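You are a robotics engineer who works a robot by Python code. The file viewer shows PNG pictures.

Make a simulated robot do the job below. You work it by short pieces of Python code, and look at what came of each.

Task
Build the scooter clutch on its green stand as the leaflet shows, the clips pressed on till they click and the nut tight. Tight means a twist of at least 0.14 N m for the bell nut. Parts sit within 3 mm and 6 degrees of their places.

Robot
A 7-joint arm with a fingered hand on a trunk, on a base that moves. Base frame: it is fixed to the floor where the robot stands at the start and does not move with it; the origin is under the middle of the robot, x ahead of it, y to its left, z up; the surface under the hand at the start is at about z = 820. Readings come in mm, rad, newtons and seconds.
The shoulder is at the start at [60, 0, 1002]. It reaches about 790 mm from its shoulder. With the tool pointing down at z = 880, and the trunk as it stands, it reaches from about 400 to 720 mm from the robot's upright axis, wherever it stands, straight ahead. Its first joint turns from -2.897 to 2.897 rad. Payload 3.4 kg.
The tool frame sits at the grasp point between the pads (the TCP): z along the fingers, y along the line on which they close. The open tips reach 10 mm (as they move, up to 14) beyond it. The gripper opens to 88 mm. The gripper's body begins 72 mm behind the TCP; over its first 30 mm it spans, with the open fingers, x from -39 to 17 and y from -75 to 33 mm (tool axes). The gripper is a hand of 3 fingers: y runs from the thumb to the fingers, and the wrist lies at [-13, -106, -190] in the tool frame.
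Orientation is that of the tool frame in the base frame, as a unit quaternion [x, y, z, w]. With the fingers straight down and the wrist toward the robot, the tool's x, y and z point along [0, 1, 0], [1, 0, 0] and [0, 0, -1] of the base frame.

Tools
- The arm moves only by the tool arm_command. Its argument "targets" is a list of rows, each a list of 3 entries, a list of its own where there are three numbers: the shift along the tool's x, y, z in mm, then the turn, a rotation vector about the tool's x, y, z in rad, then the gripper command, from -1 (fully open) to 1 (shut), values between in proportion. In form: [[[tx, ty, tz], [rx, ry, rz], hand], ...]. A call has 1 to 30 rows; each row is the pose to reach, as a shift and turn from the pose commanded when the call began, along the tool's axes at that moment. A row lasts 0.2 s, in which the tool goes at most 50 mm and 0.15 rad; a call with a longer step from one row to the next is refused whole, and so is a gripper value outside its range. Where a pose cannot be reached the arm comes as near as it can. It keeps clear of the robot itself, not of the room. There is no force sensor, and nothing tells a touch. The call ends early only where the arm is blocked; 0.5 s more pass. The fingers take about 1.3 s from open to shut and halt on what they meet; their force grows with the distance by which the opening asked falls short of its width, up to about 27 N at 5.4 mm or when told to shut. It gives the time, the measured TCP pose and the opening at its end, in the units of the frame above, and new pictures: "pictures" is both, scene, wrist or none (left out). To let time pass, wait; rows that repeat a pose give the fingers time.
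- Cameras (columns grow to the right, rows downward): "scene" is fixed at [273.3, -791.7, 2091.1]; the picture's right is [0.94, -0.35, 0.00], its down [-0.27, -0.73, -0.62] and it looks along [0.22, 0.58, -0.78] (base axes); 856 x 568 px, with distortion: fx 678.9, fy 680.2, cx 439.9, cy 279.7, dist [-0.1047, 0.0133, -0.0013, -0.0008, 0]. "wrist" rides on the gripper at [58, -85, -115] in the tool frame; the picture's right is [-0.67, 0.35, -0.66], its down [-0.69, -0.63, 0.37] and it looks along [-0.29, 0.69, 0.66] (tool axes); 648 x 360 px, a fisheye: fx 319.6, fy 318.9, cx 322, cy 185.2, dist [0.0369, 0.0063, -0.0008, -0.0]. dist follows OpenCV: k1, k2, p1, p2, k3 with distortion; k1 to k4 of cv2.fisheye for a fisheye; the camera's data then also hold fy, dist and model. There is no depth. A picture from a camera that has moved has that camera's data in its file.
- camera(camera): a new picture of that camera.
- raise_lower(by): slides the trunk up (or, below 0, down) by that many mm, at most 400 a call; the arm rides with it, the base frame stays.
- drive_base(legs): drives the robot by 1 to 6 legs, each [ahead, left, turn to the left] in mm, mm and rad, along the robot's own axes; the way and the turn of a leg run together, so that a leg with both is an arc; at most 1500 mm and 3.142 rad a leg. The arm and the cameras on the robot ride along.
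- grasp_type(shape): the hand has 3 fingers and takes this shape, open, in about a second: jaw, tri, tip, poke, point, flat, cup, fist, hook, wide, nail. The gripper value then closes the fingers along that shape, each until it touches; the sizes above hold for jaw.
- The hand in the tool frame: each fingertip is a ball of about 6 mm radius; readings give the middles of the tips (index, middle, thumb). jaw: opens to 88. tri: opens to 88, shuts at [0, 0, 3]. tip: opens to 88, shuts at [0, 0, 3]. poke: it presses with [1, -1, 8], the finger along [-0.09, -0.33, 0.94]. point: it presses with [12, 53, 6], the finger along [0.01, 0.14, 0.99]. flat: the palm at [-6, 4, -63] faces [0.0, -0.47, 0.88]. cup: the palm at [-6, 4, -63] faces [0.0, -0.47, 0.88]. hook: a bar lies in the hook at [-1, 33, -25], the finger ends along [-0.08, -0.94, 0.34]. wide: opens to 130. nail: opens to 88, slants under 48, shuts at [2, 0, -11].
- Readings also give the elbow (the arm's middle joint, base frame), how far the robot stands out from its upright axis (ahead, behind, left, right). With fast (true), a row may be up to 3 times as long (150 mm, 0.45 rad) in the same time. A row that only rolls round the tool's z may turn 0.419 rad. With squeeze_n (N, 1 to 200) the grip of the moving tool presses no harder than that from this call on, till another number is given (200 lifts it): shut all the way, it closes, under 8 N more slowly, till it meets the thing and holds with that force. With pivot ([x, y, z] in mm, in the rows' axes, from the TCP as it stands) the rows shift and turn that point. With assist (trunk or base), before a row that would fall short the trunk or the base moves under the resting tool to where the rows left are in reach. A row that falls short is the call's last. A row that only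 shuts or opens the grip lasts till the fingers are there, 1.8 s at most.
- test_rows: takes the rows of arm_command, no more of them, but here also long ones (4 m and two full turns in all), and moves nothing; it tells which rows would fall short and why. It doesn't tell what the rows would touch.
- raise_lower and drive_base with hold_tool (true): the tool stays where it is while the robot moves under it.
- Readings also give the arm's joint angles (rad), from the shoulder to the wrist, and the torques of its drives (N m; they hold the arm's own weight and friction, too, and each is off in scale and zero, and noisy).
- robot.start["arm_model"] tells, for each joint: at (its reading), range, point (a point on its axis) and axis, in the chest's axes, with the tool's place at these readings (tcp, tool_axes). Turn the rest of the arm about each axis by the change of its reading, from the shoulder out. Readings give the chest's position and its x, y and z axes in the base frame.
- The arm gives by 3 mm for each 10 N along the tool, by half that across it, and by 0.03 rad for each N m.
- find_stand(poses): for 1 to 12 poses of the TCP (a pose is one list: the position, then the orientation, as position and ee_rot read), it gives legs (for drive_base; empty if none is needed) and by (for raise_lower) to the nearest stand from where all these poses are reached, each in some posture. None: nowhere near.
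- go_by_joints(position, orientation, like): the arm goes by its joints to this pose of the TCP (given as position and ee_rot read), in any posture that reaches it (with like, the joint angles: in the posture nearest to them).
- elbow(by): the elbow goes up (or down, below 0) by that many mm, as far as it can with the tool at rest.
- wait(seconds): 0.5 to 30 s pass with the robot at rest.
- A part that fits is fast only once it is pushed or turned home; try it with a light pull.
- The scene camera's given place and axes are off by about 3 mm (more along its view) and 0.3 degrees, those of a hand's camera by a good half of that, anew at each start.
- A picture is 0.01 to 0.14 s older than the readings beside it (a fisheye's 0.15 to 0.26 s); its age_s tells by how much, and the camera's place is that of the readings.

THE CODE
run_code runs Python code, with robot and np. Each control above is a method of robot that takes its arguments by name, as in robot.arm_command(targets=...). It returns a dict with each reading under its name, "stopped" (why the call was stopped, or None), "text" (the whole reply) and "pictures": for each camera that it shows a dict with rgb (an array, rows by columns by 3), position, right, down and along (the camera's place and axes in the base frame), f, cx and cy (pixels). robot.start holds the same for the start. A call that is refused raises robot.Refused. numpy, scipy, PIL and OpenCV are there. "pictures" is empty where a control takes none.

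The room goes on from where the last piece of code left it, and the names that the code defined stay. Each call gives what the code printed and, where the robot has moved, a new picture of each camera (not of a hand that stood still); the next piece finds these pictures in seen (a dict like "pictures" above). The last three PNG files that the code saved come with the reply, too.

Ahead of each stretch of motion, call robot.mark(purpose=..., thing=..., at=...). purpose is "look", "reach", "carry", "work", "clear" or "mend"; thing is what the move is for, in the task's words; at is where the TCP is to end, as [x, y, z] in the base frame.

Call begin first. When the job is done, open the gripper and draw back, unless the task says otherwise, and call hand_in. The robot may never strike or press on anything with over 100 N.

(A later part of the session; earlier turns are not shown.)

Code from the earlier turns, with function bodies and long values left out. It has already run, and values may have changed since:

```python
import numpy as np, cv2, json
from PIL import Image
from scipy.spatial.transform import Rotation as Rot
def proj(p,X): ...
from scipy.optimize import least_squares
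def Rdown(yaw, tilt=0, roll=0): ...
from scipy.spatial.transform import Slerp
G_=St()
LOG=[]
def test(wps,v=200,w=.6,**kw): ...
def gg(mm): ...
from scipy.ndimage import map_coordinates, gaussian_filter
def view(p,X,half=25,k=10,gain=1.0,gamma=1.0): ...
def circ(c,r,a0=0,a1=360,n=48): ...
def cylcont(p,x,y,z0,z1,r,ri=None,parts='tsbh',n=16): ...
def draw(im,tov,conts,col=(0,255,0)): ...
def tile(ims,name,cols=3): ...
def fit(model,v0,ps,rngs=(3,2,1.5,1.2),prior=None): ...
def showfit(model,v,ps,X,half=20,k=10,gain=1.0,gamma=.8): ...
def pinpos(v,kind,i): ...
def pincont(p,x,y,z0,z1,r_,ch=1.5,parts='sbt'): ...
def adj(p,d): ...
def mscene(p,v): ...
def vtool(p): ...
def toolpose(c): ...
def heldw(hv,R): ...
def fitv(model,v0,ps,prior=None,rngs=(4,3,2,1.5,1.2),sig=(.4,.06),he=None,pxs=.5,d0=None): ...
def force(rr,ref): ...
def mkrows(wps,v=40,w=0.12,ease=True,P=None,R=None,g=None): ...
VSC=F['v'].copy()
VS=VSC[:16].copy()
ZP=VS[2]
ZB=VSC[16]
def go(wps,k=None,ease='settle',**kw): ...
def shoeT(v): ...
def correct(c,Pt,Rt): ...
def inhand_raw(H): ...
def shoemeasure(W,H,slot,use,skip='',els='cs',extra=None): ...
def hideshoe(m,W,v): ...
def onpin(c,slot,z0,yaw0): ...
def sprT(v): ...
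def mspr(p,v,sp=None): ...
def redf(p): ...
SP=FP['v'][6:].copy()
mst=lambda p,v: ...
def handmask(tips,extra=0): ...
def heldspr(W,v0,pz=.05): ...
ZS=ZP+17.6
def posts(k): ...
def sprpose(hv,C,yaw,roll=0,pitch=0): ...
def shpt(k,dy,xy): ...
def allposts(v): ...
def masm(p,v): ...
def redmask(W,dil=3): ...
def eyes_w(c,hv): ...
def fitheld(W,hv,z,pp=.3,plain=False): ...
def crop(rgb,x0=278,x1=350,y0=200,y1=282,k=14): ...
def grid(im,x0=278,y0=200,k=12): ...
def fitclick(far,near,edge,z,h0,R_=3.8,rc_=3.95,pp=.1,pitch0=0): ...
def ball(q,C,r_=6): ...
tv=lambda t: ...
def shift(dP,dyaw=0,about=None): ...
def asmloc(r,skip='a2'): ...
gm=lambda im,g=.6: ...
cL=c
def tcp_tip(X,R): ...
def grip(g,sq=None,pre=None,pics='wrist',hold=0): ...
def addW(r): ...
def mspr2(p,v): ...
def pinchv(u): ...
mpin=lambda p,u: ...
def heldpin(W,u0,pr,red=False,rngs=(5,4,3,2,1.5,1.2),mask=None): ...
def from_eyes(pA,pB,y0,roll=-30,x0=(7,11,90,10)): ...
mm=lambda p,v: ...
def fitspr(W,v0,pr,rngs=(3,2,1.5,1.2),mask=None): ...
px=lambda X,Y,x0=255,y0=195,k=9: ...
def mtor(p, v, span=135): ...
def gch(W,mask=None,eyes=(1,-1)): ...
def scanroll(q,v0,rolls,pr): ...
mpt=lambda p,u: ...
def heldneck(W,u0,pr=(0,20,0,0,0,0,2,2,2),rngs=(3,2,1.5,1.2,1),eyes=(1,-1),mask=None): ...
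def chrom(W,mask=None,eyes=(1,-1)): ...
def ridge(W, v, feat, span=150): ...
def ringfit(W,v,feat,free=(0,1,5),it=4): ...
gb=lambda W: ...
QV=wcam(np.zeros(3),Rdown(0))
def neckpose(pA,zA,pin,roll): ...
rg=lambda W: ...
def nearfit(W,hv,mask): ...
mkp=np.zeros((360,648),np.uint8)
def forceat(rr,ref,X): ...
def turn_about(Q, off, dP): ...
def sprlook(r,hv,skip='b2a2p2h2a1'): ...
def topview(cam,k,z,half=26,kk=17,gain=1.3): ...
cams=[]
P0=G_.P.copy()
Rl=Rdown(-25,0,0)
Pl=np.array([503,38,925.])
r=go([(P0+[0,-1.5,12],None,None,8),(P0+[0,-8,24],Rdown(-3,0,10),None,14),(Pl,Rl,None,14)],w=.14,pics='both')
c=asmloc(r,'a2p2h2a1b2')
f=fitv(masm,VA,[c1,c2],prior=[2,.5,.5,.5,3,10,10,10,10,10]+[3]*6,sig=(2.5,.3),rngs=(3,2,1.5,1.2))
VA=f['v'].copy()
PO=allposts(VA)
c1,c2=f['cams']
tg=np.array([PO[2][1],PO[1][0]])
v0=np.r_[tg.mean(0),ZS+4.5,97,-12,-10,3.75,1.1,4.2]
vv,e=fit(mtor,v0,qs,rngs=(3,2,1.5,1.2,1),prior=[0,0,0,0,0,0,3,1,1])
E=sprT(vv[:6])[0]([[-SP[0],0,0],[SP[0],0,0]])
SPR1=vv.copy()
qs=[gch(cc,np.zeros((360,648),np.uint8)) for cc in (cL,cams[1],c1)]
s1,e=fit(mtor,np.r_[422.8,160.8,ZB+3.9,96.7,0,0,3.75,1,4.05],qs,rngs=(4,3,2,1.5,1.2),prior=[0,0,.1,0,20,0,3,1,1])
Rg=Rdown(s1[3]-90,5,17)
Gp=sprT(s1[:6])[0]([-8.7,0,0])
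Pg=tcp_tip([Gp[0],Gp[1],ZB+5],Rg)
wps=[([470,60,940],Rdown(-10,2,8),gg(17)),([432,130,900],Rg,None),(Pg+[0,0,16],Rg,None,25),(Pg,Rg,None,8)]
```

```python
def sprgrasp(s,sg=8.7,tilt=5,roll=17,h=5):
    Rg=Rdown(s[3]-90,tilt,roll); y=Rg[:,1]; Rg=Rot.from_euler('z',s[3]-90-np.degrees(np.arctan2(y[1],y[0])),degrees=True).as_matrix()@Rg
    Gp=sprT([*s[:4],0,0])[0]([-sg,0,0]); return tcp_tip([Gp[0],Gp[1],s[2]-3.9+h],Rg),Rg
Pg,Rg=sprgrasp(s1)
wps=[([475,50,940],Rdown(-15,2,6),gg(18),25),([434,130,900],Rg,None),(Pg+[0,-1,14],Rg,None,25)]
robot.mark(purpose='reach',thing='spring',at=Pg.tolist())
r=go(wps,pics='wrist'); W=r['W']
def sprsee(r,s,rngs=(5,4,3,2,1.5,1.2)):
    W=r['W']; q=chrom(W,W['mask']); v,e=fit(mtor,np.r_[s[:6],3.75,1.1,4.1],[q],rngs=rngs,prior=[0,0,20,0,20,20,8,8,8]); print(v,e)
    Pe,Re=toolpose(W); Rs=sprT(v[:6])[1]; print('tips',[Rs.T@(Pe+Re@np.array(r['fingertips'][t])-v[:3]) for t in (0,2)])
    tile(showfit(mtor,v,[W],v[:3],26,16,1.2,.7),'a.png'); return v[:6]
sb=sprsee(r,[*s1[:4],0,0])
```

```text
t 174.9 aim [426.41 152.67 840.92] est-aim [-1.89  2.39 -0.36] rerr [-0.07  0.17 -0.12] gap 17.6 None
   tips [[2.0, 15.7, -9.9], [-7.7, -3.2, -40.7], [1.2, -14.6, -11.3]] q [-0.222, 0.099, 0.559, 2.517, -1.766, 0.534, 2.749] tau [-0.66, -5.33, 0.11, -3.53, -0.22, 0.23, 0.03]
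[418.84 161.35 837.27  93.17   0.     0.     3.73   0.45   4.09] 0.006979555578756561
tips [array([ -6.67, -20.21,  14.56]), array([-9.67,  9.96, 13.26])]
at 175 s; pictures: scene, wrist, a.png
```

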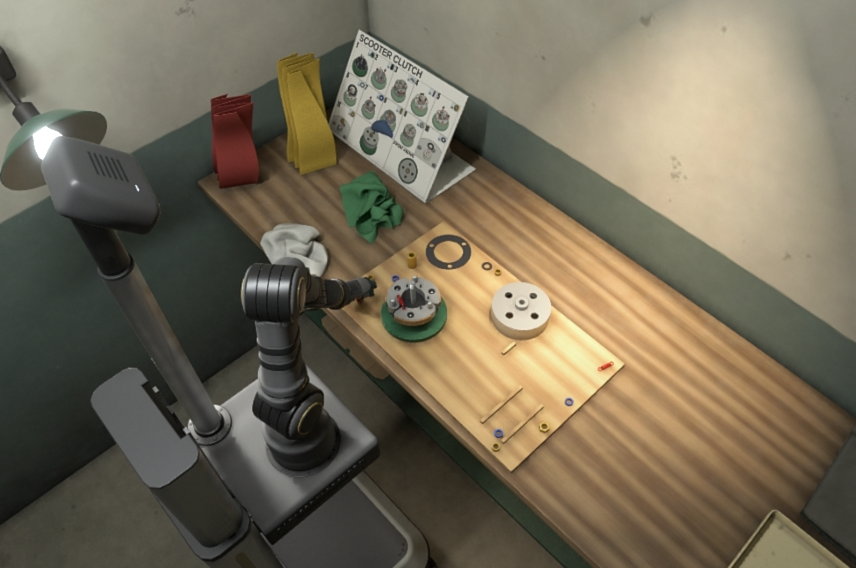

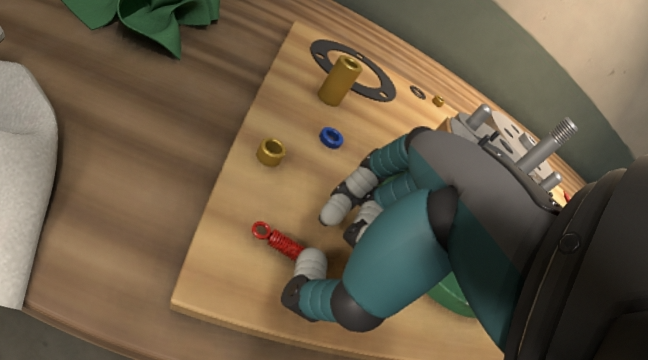

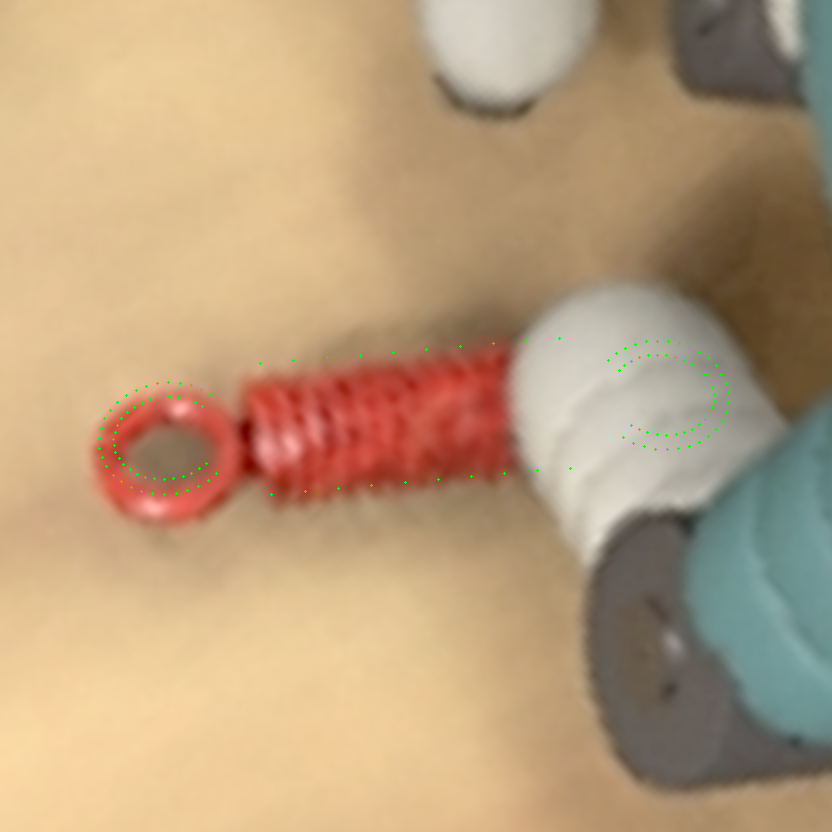

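```python
W['use']=''; W['els']='rcs'; W['skip']=''
mm=lambda p,v: mscene(p,VSC)+cylcont(p,VS[0],VS[1],ZP+45,ZP+VS[12],5.8,parts='ts')+pincont(p,*pinpos(VS,'p',0),ZS+8,ZP+VS[6],VS[5],parts='st')
f=fitv(mm,[0.],[W],prior=[50],sig=(4,.4),rngs=(8,6,4,3,2,1.5)); print(f['d'],f['med']); c=f['cams'][0]
im=cv2.resize(W['rgb'],None,fx=2.5,fy=2.5,interpolation=cv2.INTER_CUBIC)
for cc,col in((W,(255,0,0)),(c,(0,255,0))):
    for p in proj(cc,np.vstack(mm(cc,0)+mtor(cc,np.r_[s1[:4],0,0,3.75,1,4]))): cv2.circle(im,(int(p[0]*2.5+.75),int(p[1]*2.5+.75)),1,col,-1)
Image.fromarray(im).save('a.png'); print(r['position'],r['pictures']['wrist'].get('age_s'))
```

```text
[[ 2.12  0.26  2.04 -0.29 -0.2  -0.11]] [0.29]
[425.5, 155.4, 840.9] 0.203
at 175 s; pictures: a.png
```

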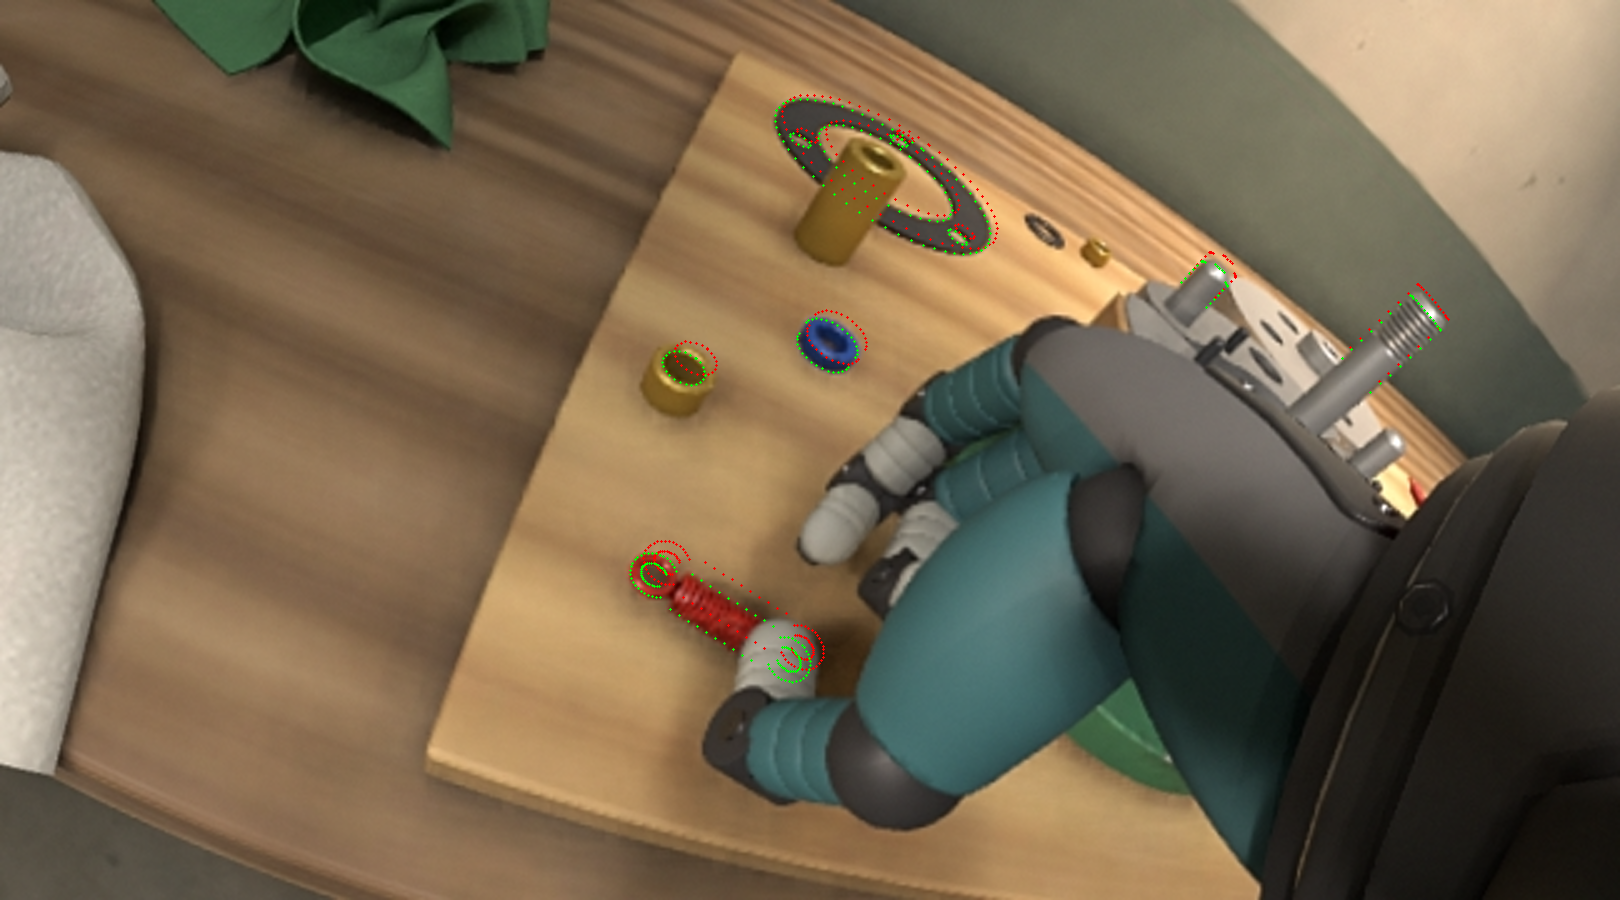

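```python
mm2=lambda p,v: mm(p,v)+mtor(p,np.r_[s1[:4],0,0,3.75,1,4.05])
f=fitv(mm2,[0.],[c],prior=[50],sig=(4,.4),rngs=(2,1.5,1.2)); c=f['cams'][0]; print(f['d'],toolpose(c)[0],Pg)
P1,R1=correct(c,Pg,Rg); ref=r
r=go([(P1+[0,0,7],R1,None,6),(P1,R1,None,4)],pics='wrist'); W=r['W']; W['use']=''; W['els']='rcs'; W['skip']=''
f=fitv(mm2,[0.],[adj(W,np.array([2.1,.3,2,-.29,-.2,-.1]))],prior=[50],sig=(4,.4),rngs=(4,3,2,1.5,1.2)); c=f['cams'][0]; print(f['d'],Pg-toolpose(c)[0],force(r,ref))
def tipsrel(c,r,s):
    Pe,Re=toolpose(c); Rs=sprT(s[:6])[1]; print('tips',[Rs.T@(Pe+Re@np.array(r['fingertips'][t])-s[:3]) for t in (0,2)])
tipsrel(c,r,np.r_[s1[:4],0,0]); tile(showfit(mm2,[0],[c],s1[:3],26,16,1.2,.7),'a.png')
```

```text
[[ 0.27  0.   -0.12 -0.04 -0.01  0.01]] [427.33 154.46 842.91] [426.41 153.67 826.92]
t 176.8 aim [424.17 153.55 824.68] est-aim [ 0.84 -1.58  2.64] rerr [ 0.11 -0.01 -0.07] gap 18.2 None
   tips [[2.0, 15.7, -9.9], [-7.7, -3.2, -40.7], [1.8, -15.6, -12.2]] q [-0.22, 0.155, 0.552, 2.531, -1.89, 0.569, 2.868] tau [0.02, -2.7, -0.56, -0.96, 0.18, -0.31, -0.3]
[[-1.35  1.78 -0.58 -0.24  0.17 -0.04]] [ 0.62  0.95 -1.96] [-0.46  1.9   7.85]
tips [array([ -9.33, -16.85,   2.93]), array([-10.09,  14.53,   2.48])]
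at 177 s; pictures: scene, wrist, a.png
```

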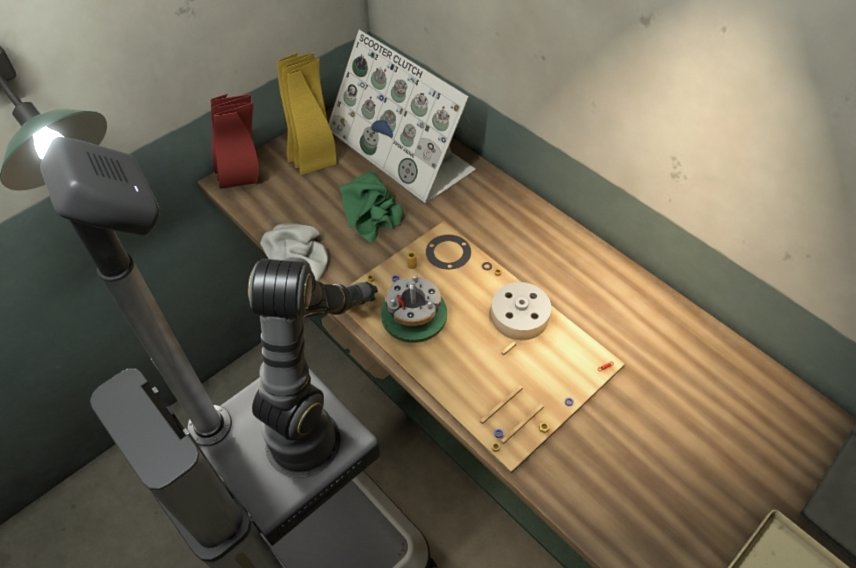

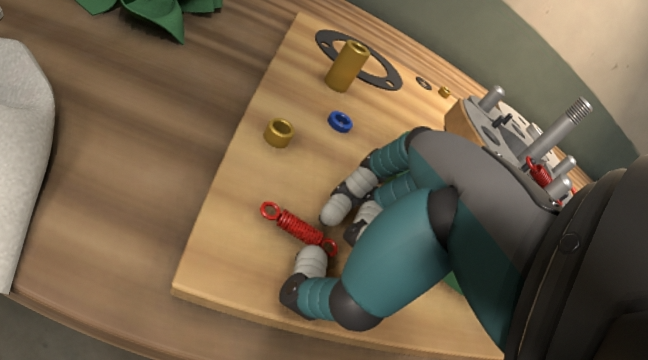

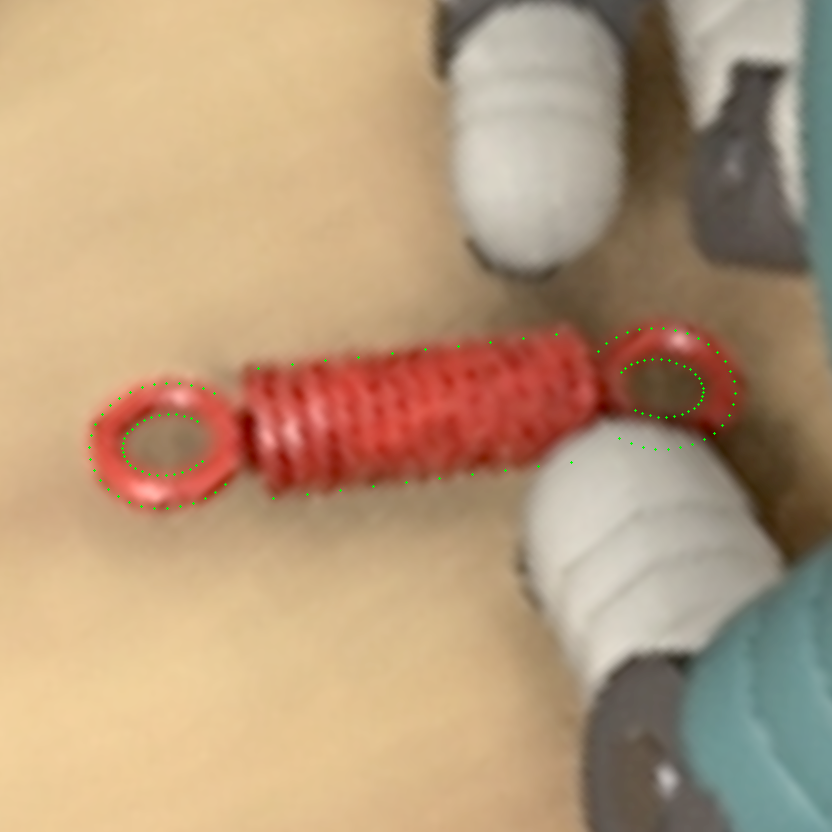

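```python
cG=c
r=grip(1,3,pre=[1.0,-.3,2.0],hold=1); W=r['W']; a=W['rgb']
def loc2(r,mod,d0=np.zeros(6),els='rcs'):
    W=r['W']; W['use']=''; W['els']=els; W['skip']=''
    f=fitv(mod,[0.],[adj(W,np.array(d0))],prior=[50],sig=(3,.3),rngs=(5,4,3,2,1.5,1.2)); print('loc',f['d'][0]+d0,f['med'],toolpose(f['cams'][0])[0]); return f['cams'][0]
c=loc2(r,mm,[1,1.5,1.5,-.4,-.1,-.1]); tipsrel(c,r,np.r_[s1[:4],0,0]); Pe0,Re0=toolpose(c)
robot.mark(purpose='carry',thing='spring',at=(G_.P+[0,0,14]).tolist())
r=go([(G_.P+[0,0,14],None,1)],v=7,pics='wrist'); W=r['W']
tile([gm(crop(a,255,360,195,275,9)),gm(crop(W['rgb'],255,360,195,275,9))],'a.png')
M_=np.array([[0,1,0],[1,0,0],[0,0,-1]]); print('as picked',M_@Re0.T@(s1[:3]-Pe0),M_@Re0.T@(sprT(np.r_[s1[:4],0,0])[0]([SP[0],0,0])-Pe0))
```

```text
t 178.4 gap 6.5 tips [[3.1, 7.2, -11.3], [-6.8, -2.9, -43.7], [3.1, -11.7, -13.4]] None
loc [ 1.56  2.13 -0.39 -0.15 -0.18 -0.15] [0.3] [427.18 152.96 827.47]
tips [array([-8.64, -9.59,  2.49]), array([-9.17,  9.41,  2.84])]
t 179.6 aim [425.51 152.62 841.74] est-aim [ 1.13 -0.88 -1.06] rerr [-0.01 -0.23 -0.17] gap 5.5 None
   tips [[4.1, 5.5, -10.8], [-6.8, -2.9, -43.7], [2.4, -12.0, -12.2]] q [-0.216, 0.091, 0.553, 2.529, -1.798, 0.529, 2.777] tau [-0.25, -6.26, -0.21, -3.68, -0.08, 0.14, -0.06]
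as picked [-2.62 10.82  7.19] [-2.7  25.69  2.57]
at 180 s; pictures: scene, wrist, a.png
```

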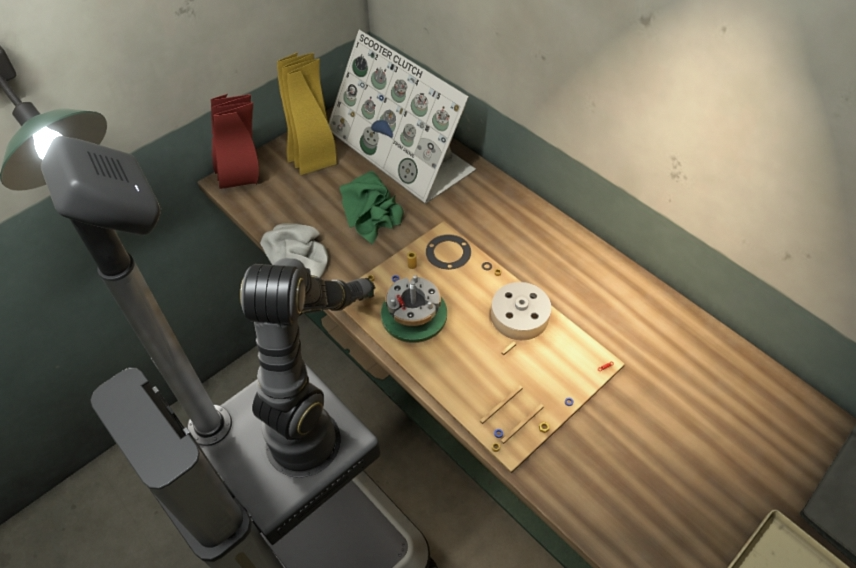

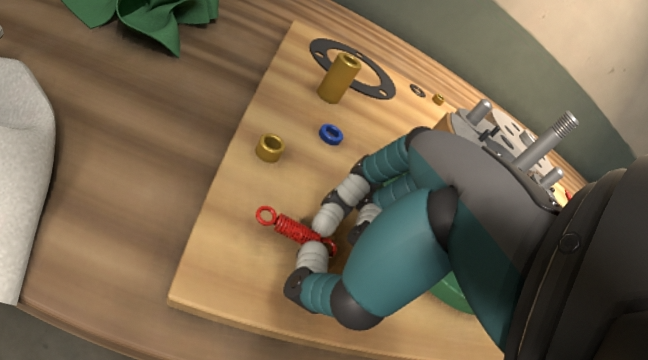

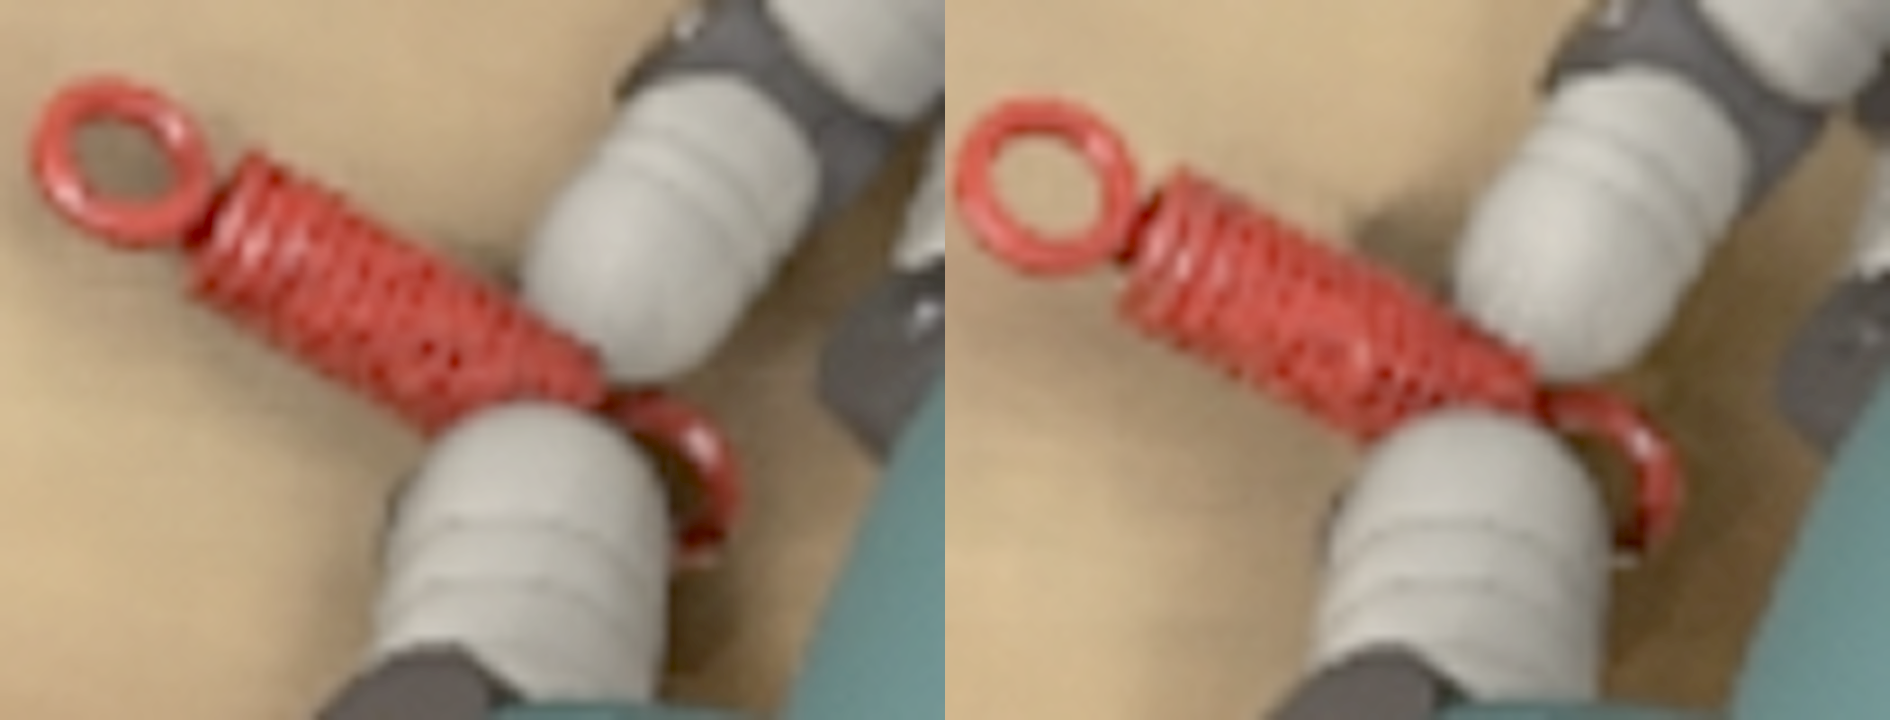

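```python
def heldfit(W,hv,feat='g',rngs=(3,2,1.5,1.2,1)):
    q=gch(vtool(W),mkp) if feat=='g' else chrom(vtool(W),mkp)
    v,e=fit(mtor,np.r_[hv,3.75,1.0,4.1],[q],rngs=rngs,prior=[0,0,20,0,20,.1,8,8,8]); return v,e,q
v,e,q=heldfit(W,[-3.5,10.8,7.0,92,17.5,-8],rngs=(4,3,2,1.5,1.2,1)); print(v,e,ringfit(vtool(W),v,gb(W)))
print(ringfit(vtool(LOG[-2]['W']),[-2.62,10.82,7.19,90,17.2,0],gb(LOG[-2]['W'])))
tile(showfit(mtor,v,[q],v[:3],24,18,1.2,.7),'a.png')
hv=v[:6].copy()
tg=np.array([PO[0][1],PO[2][0]]); C=tg.mean(0); d=tg[1]-tg[0]; yw=np.degrees(np.arctan2(d[1],d[0])); ZT=VA[0]+VA[4]; print(tg,yw,np.linalg.norm(d))
```

```text
[-4.25 10.95  7.   90.29 17.5  -8.47  3.67  0.01  4.08] 0.16907284288909205 (array([-5.57, 11.07,  7.  , 90.29, 17.5 , -4.61]), np.float64(3.7753789008218512), np.float64(0.1816981360896295))
(array([-3.91, 10.93,  7.19, 90.  , 17.2 ,  2.84]), np.float64(3.6541834625390206), np.float64(0.10974476012269481))
[[560.86  54.35]
 [536.47  34.44]] -140.7765730421444 31.49228418761236
at 180 s; pictures: a.png
```

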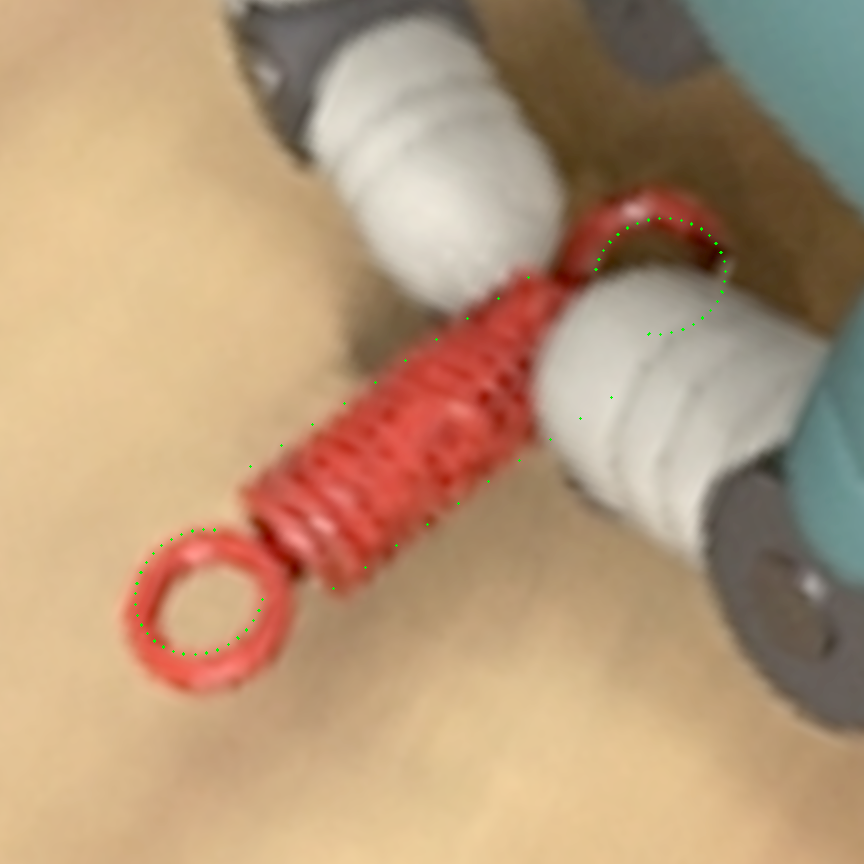

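```python
from scipy.spatial import ConvexHull
def redmap(rgb):
    f=rgb.astype(float); x=(f[...,0]-2*f[...,1]+f[...,2])/(f.sum(2)/3+25); return np.clip((x-.08)/.42,0,1)
def sprsdf(p,v,U):
    T,R=sprT(v[:6]); ds=[]
    for sg in(1,-1):
        X=T(circ((sg*SP[0],0,0),3.75,0,360,72)); uv=proj(p,X); sc=p['f']/np.linalg.norm(X.mean(0)-p['position'])
        a=uv; b=np.roll(uv,-1,0)-uv; D=U[:,None]-a[None]; t=np.clip((D*b).sum(2)/(b*b).sum(1),0,1)
        ds.append(np.sqrt(((D-t[...,None]*b)**2).sum(2).min(1))-v[6]*sc)
    a=np.radians(np.arange(0,360,10)); X=T(np.vstack([np.c_[np.full(36,s*SP[4]),v[7]*np.cos(a),v[7]*np.sin(a)] for s in(1,-1)])); eq=ConvexHull(proj(p,X)).equations
    ds.append((U@eq[:,:2].T+eq[:,2]).max(1)); return np.min(ds,0)
def padmask(rgb,tips):
    m=np.zeros((360,648),np.uint8); t=np.array(tips)
    for j,ex in((0,[0,10,-10]),(2,[0,-20,-9])):
        a=proj(QV,tv(t[j]+[-.8,0,-1.2]))[0]; b=proj(QV,tv(t[j]+ex))[0]; cv2.line(m,tuple(int(round(x)) for x in a),tuple(int(round(x)) for x in b),1,27 if j==0 else 33)
    return m
def silfit(ps,v0,prior,masks=None):
    v0=np.r_[v0[:6],1.15,4.2]; v=v0.copy(); prior=np.r_[prior,2,2]
    for sig in(2.5,1.2,.6):
        data=[]
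        for i,p in enumerate(ps):
            F=gaussian_filter(redmap(p['rgb']),max(sig-.6,.01)*1.5); ce=proj(p,v[:3])[0]; hw=int(28*p['f']/np.linalg.norm(v[:3]-p['position']))+4
            ys,xs=np.mgrid[max(0,int(ce[1])-hw):min(F.shape[0],int(ce[1])+hw),max(0,int(ce[0])-hw):min(F.shape[1],int(ce[0])+hw)]; U=np.c_[xs.ravel(),ys.ravel()].astype(float)
            ok=abs(sprsdf(p,v,U))<2+2*sig
            if masks is not None and masks[i] is not None: ok&=masks[i][ys.ravel(),xs.ravel()]==0
            data.append((p,U[ok],F[ys.ravel()[ok],xs.ravel()[ok]]))
        def ff(x):
            out=[]
            for p,U,F in data:
                m=1/(1+np.exp(np.clip(sprsdf(p,x,U)/(sig*.8),-20,20))); out.append(m-F)
            return np.r_[np.concatenate(out),(x-v0)*prior]
        o=least_squares(ff,v,loss='soft_l1',f_scale=.25,x_scale=[.3,.3,.3,1,1,3,.1,.1],max_nfev=15); v=o.x
    return v,float(np.sqrt(np.mean(o.fun**2)))
mt=lambda p,v: mtor(p,np.r_[v[:6],3.75,.95,4.0])
import time; t0=time.time()
q=vtool(W); pm=padmask(W['rgb'],r['fingertips']); v,e=silfit([q],[-4.2,10.9,7,92,17.5,-8],[0,0,50,0,50,0],[pm]); print(v,e,time.time()-t0)
ims=showfit(mt,v,[q],v[:3],24,14,1.2,.7); q2=dict(q); q2['rgb']=np.repeat((redmap(W['rgb'])*200*(1-.6*pm)+40*pm)[...,None],3,2).astype(np.uint8); ims+=showfit(mt,v,[q2],v[:3],24,14,1,1)
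Wq=LOG[-2]['W']; print(silfit([vtool(Wq)],[-2.62,10.82,7.19,90,17.2,0],[0,0,50,0,50,0],[pm])); print(silfit([cG],np.r_[s1[:4],0,0],[0,0,50,0,50,0],[padmask(0,LOG[-3]['fingertips'])]))
print(silfit([c1,c2],SPR1,[0]*6,[padmask(0,[[2.2,12.6,-9.3],[0,0,0],[2.1,-14.1,-12.1]]),None]))
tile(ims,'a.png')
```

```text
[-4.28 11.1   7.   95.61 17.5  -2.36  1.19  4.24] 0.13078366171480524 10.170684814453125
(array([-3.27, 10.93,  7.19, 92.77, 17.2 ,  7.82,  1.3 ,  4.21]), 0.11442731355616327)
(array([423.03, 160.53, 837.27,  96.96,   0.  ,  -0.25,   1.38,   4.24]), 0.14259456375174)
(array([501.05,  64.09, 903.13,  93.46,  -8.79,  -8.78,   1.37,   4.6 ]), 0.23310904154412604)
at 180 s; pictures: a.png
```

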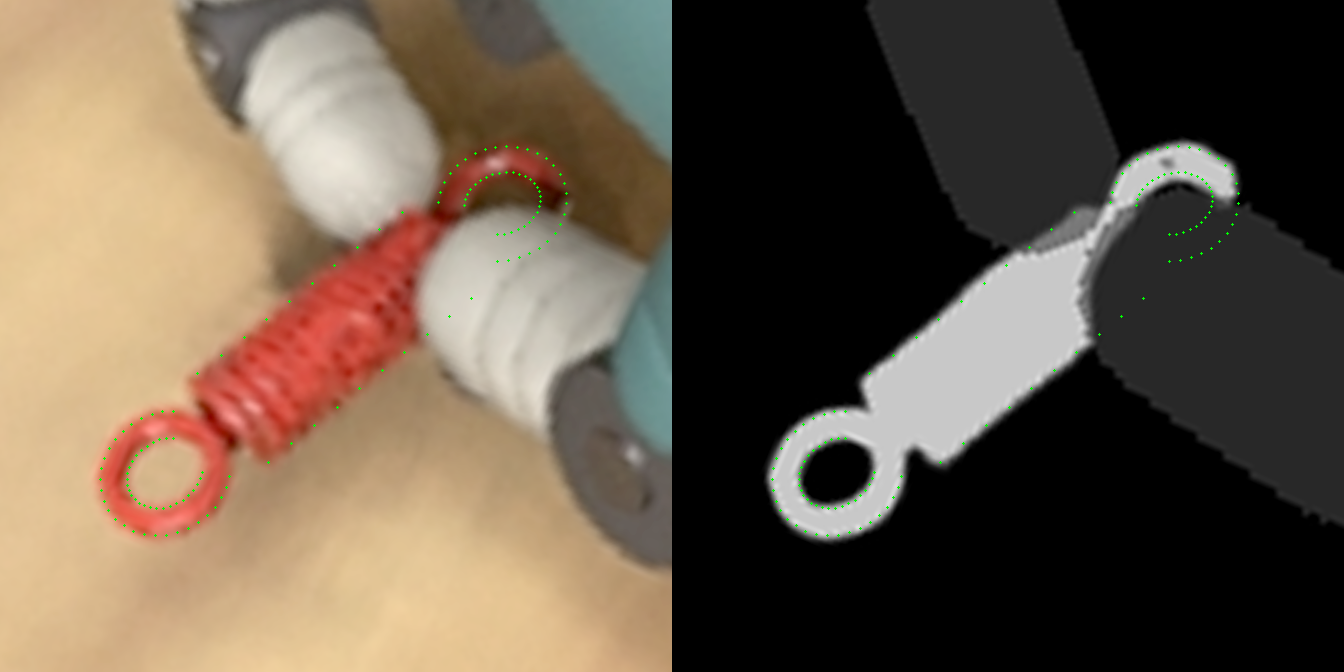

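```python
hv=np.array([-4.2,11.05,6.8,94.2,19.5,-2.4])
Pt,Rt=sprpose(hv,[*C,ZT+7],yw,0,2); print(Pt,Rt)
sl=Slerp([0,1],Rot.from_matrix([G_.R,Rt])); back=-Rt[:,0]*np.array([1,1,0])
wps=[([435,150,905],sl(.12).as_matrix(),1,35),([480,120,962],sl(.45).as_matrix(),1,35),(np.r_[(Pt+back*6)[:2],962],sl(.95).as_matrix(),1,35),(Pt+back*3+[0,0,22],Rt,1,25),(Pt+back*1.5,Rt,1,14)]
print(test(wps,w=.14))
rows,*_=mkrows(wps,40,.14,'settle'); print(len(rows))
```

```text
[553.59  52.22 904.94] [[-0.79 -0.57 -0.21]
 [-0.53  0.82 -0.22]
 [ 0.3  -0.06 -0.95]]
every row is in reach
fingertips at the last pose, as now bent (base frame): [[551.0, 58.0, 915.0], [572.0, 64.0, 944.0], [564.0, 45.0, 917.0]]
20
at 180 s; pictures: scene, wrist
```

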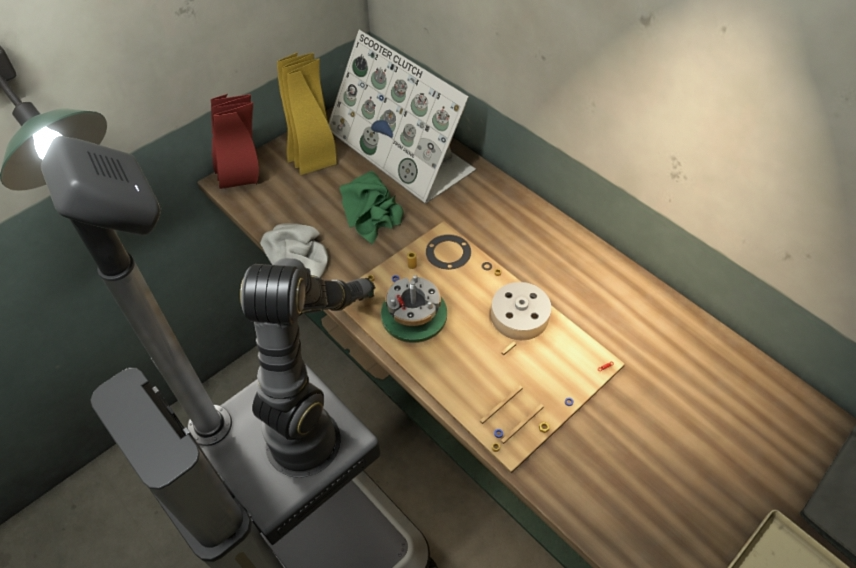

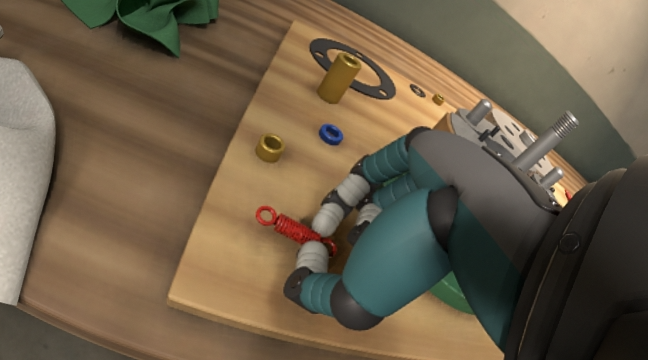

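```python
wps=[([435,150,905],sl(.12).as_matrix(),1,35),([490,125,972],sl(.55).as_matrix(),1,35),(np.r_[(Pt+back*10)[:2],968],sl(.98).as_matrix(),1,35),(Pt+back*3+[0,0,22],Rt,1,25),(Pt+back*1.5,Rt,1,14)]
robot.mark(purpose='carry',thing='spring',at=Pt.tolist())
r=go(wps,w=.14,pics='both'); ref=r
def sprlook(r,hv,skip,refit=False):
    global VA,PO
    W=r['W']; c=asmloc(r,skip); q=vtool(W); v,e=silfit([q],hv,[0,0,50,0,50,.05],[padmask(0,r['fingertips'])]); v=v[:6]
    E=eyes_w(c,v); d=(tg[1]-tg[0]); d/=np.linalg.norm(d); n=np.array([d[1],-d[0]]); o=tg-E[:,:2]
    print(v,e,'\npost-eye',o.ravel(),' along',o@d,'inward',o@n,'over',E[:,2]-ZT,force(r,ref))
    im,tov,_=view(c,(*tg.mean(0),ZS+8),30,16,1.3,.6); draw(im,tov,[circ((*p,ZT),1.7,0,360,16) for p in tg]); tile([im]+showfit(mt,v,[q],v[:3],24,20,1.3,.6),'b.png')
    return W,c,v,E
W,c,v,E=sprlook(r,hv,'b0a0p0h0a1b2')
tile(showfit(masm,VA,[c],(*VS[:2],ZS+10),70,9,1.2,.7),'a.png')
```

```text
t 183.9 aim [554.78  53.03 904.94] est-aim [1.78 0.57 1.23] rerr [-0.27  0.32  0.16] gap 2.5 None
   tips [[3.6, 4.9, -9.3], [-6.9, -3.3, -45.5], [2.0, -11.0, -12.2]] q [-2.351, -1.189, -1.717, 1.365, -0.524, 1.58, -1.155] tau [-0.42, 11.84, 6.95, -1.38, 0.28, -0.13, -0.06]
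loc [ 0.71 -0.45  1.62  0.07  0.04  0.1 ] [0.43] [557.06  53.27 907.91]
[ -5.19  10.81   6.8   93.14  19.5  -13.46] 0.1983011821520739 
post-eye [-4.28 -0.09 -4.3  -0.66]  along [3.38 3.75] inward [2.63 2.21] over [10.48  9.51] [0. 0. 0.]
at 184 s; pictures: scene, wrist, b.png, a.png
```

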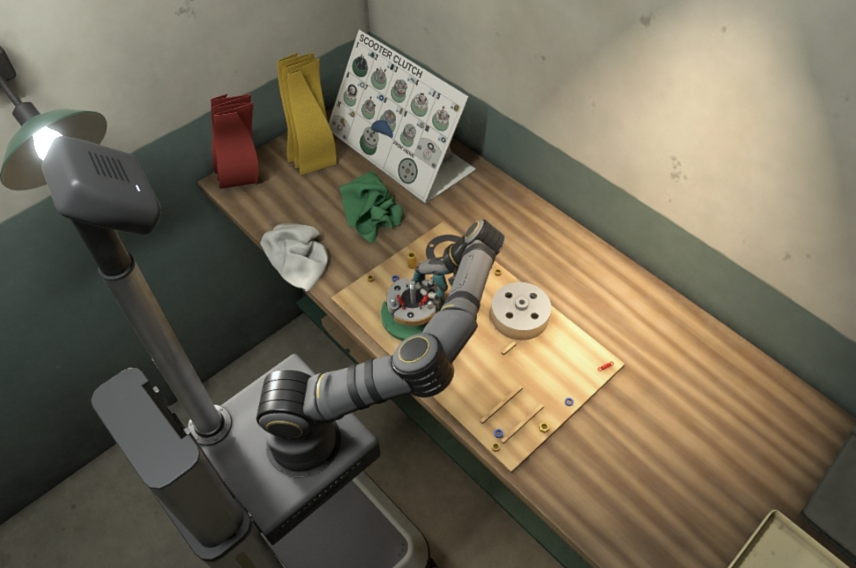

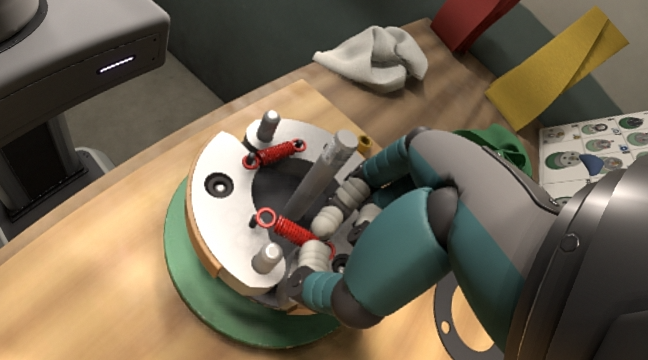

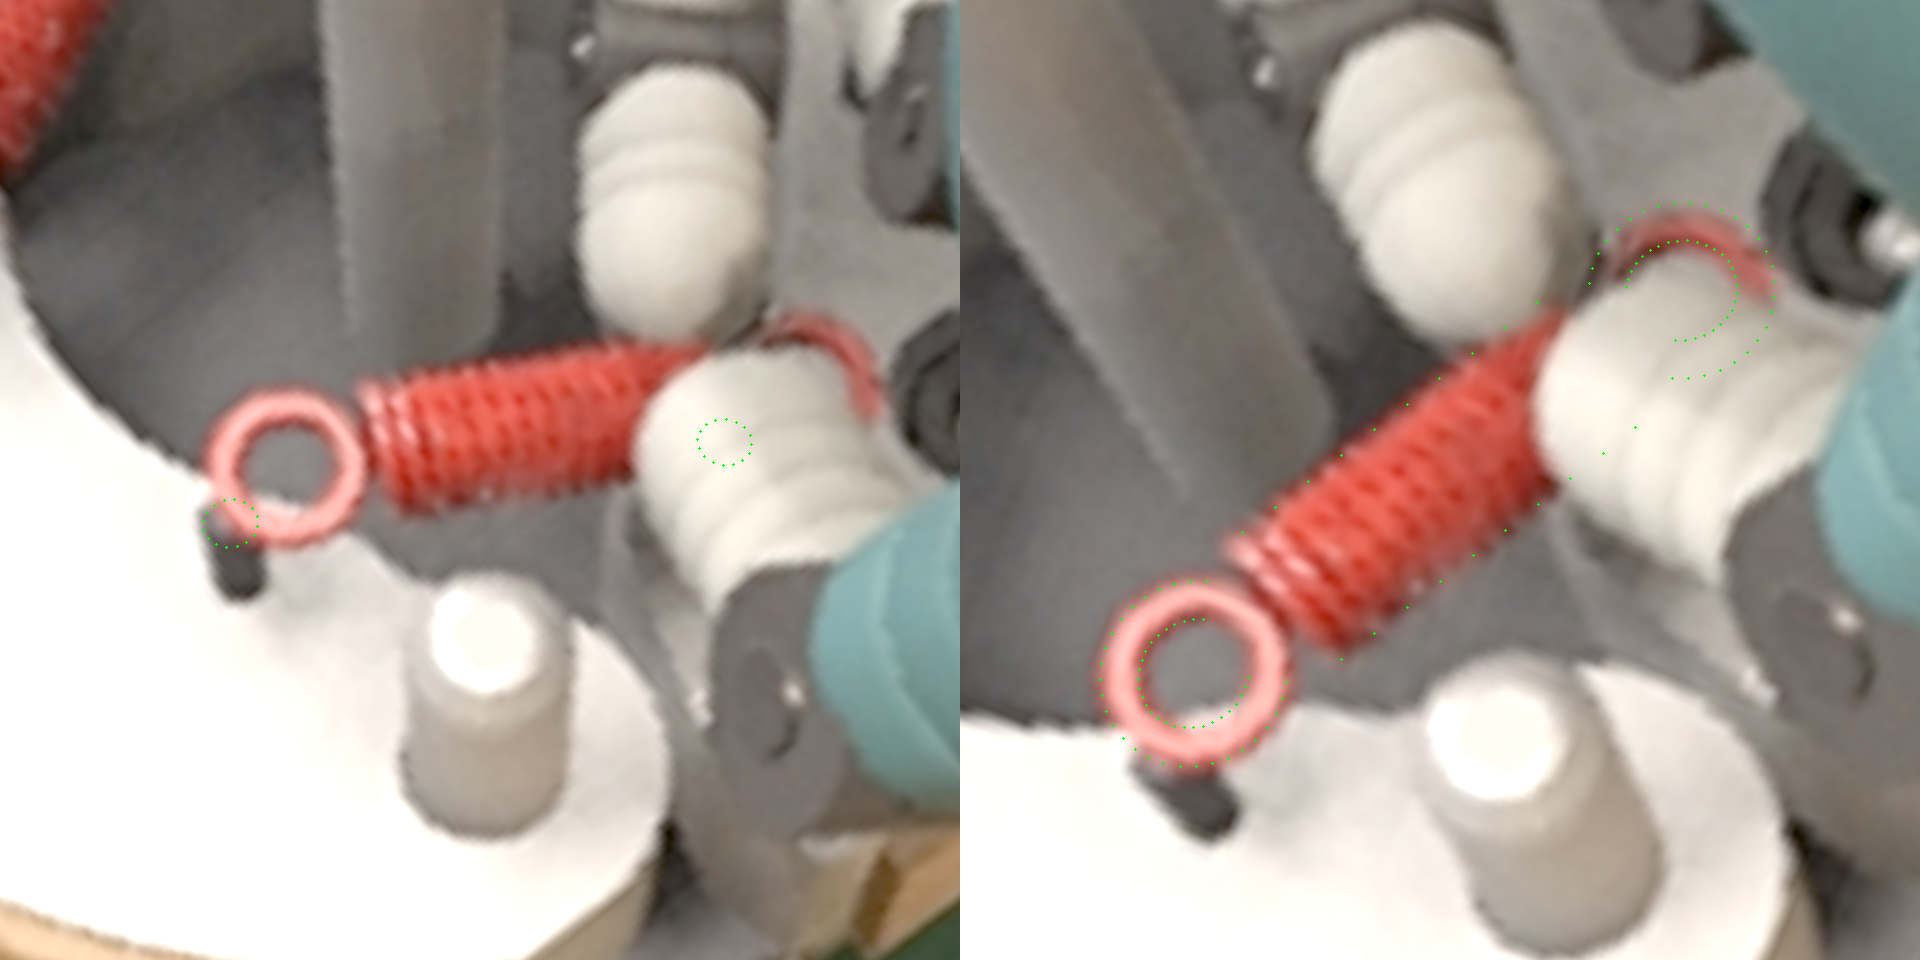

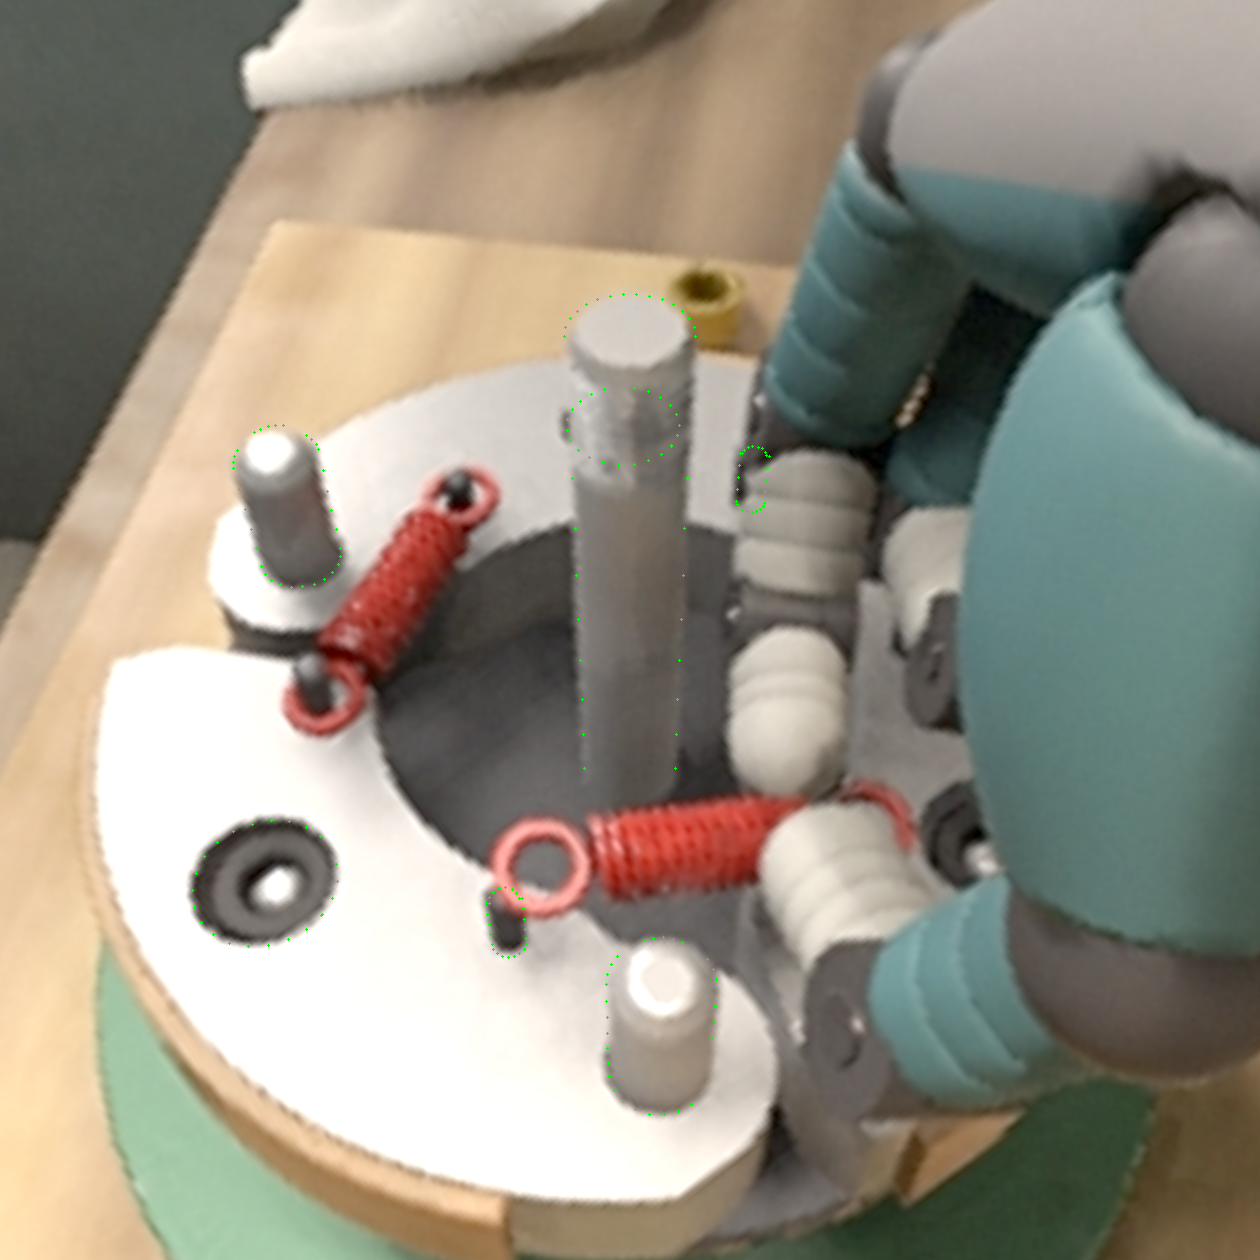

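```python
def slide(h,z):
    h=np.array(h,float); cp=QV['position']; h[:3]=cp+(h[:3]-cp)*(z-cp[2])/(h[2]-cp[2]); return h
def aimspr(c,hv,over,bias=(0,0),yawk=1):
    E=eyes_w(c,hv); o=tg-E[:,:2]; d=tg[1]-tg[0]; L=np.linalg.norm(d); d/=L; n=np.array([d[1],-d[0]])
    dyaw=-np.degrees((o[1]-o[0])@n/L)*yawk; dz=ZT+over-E[:,2].mean(); dP=np.r_[o.mean(0)+bias[0]*d+bias[1]*n,dz]; print('along',o@d,'in',o@n,'over',E[:,2]-ZT,'-> dP',dP,'dyaw',dyaw)
    return shift(dP,dyaw,G_.P+heldw(hv,G_.R))
hv=slide(v,4.8); P1,R1=aimspr(c,hv,2.0,(-.4,0))
r=go([(P1+[0,0,2],R1,1,4),(P1,R1,1,3)],squeeze_n=2,pics='wrist'); W,c,v,E=sprlook(r,hv,'b0a0p0h0a1b2a2')
```

```text
along [3.7  4.08] in [1.31 0.89] over [8.22 7.25] -> dP [-3.4  -1.35 -5.74] dyaw 0.7710616388233179
t 185.2 aim [552.53  52.13 900.06] est-aim [ 0.5  -0.08 -1.38] rerr [ 0.11 -0.13  0.13] gap 2.1 None
   tips [[3.6, 4.9, -9.3], [-7.3, -2.9, -44.2], [1.8, -10.4, -10.7]] q [-2.339, -1.196, -1.721, 1.393, -0.532, 1.569, -1.169] tau [-0.21, 12.4, 7.69, -2.05, 0.37, 0.04, -0.02]
loc [ 0.51 -0.64  0.56  0.07  0.09  0.08] [0.4] [553.22  51.52 899.37]
[ -3.96  10.27   4.8   90.22  19.5  -17.45] 0.16703921480156747 
post-eye [-0.16  1.31  0.44 -0.07]  along [-0.71 -0.3 ] inward [ 1.12 -0.34] over [-0.14 -1.27] [-0.75  0.79 -2.85]
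at 185 s; pictures: scene, wrist, b.png
```

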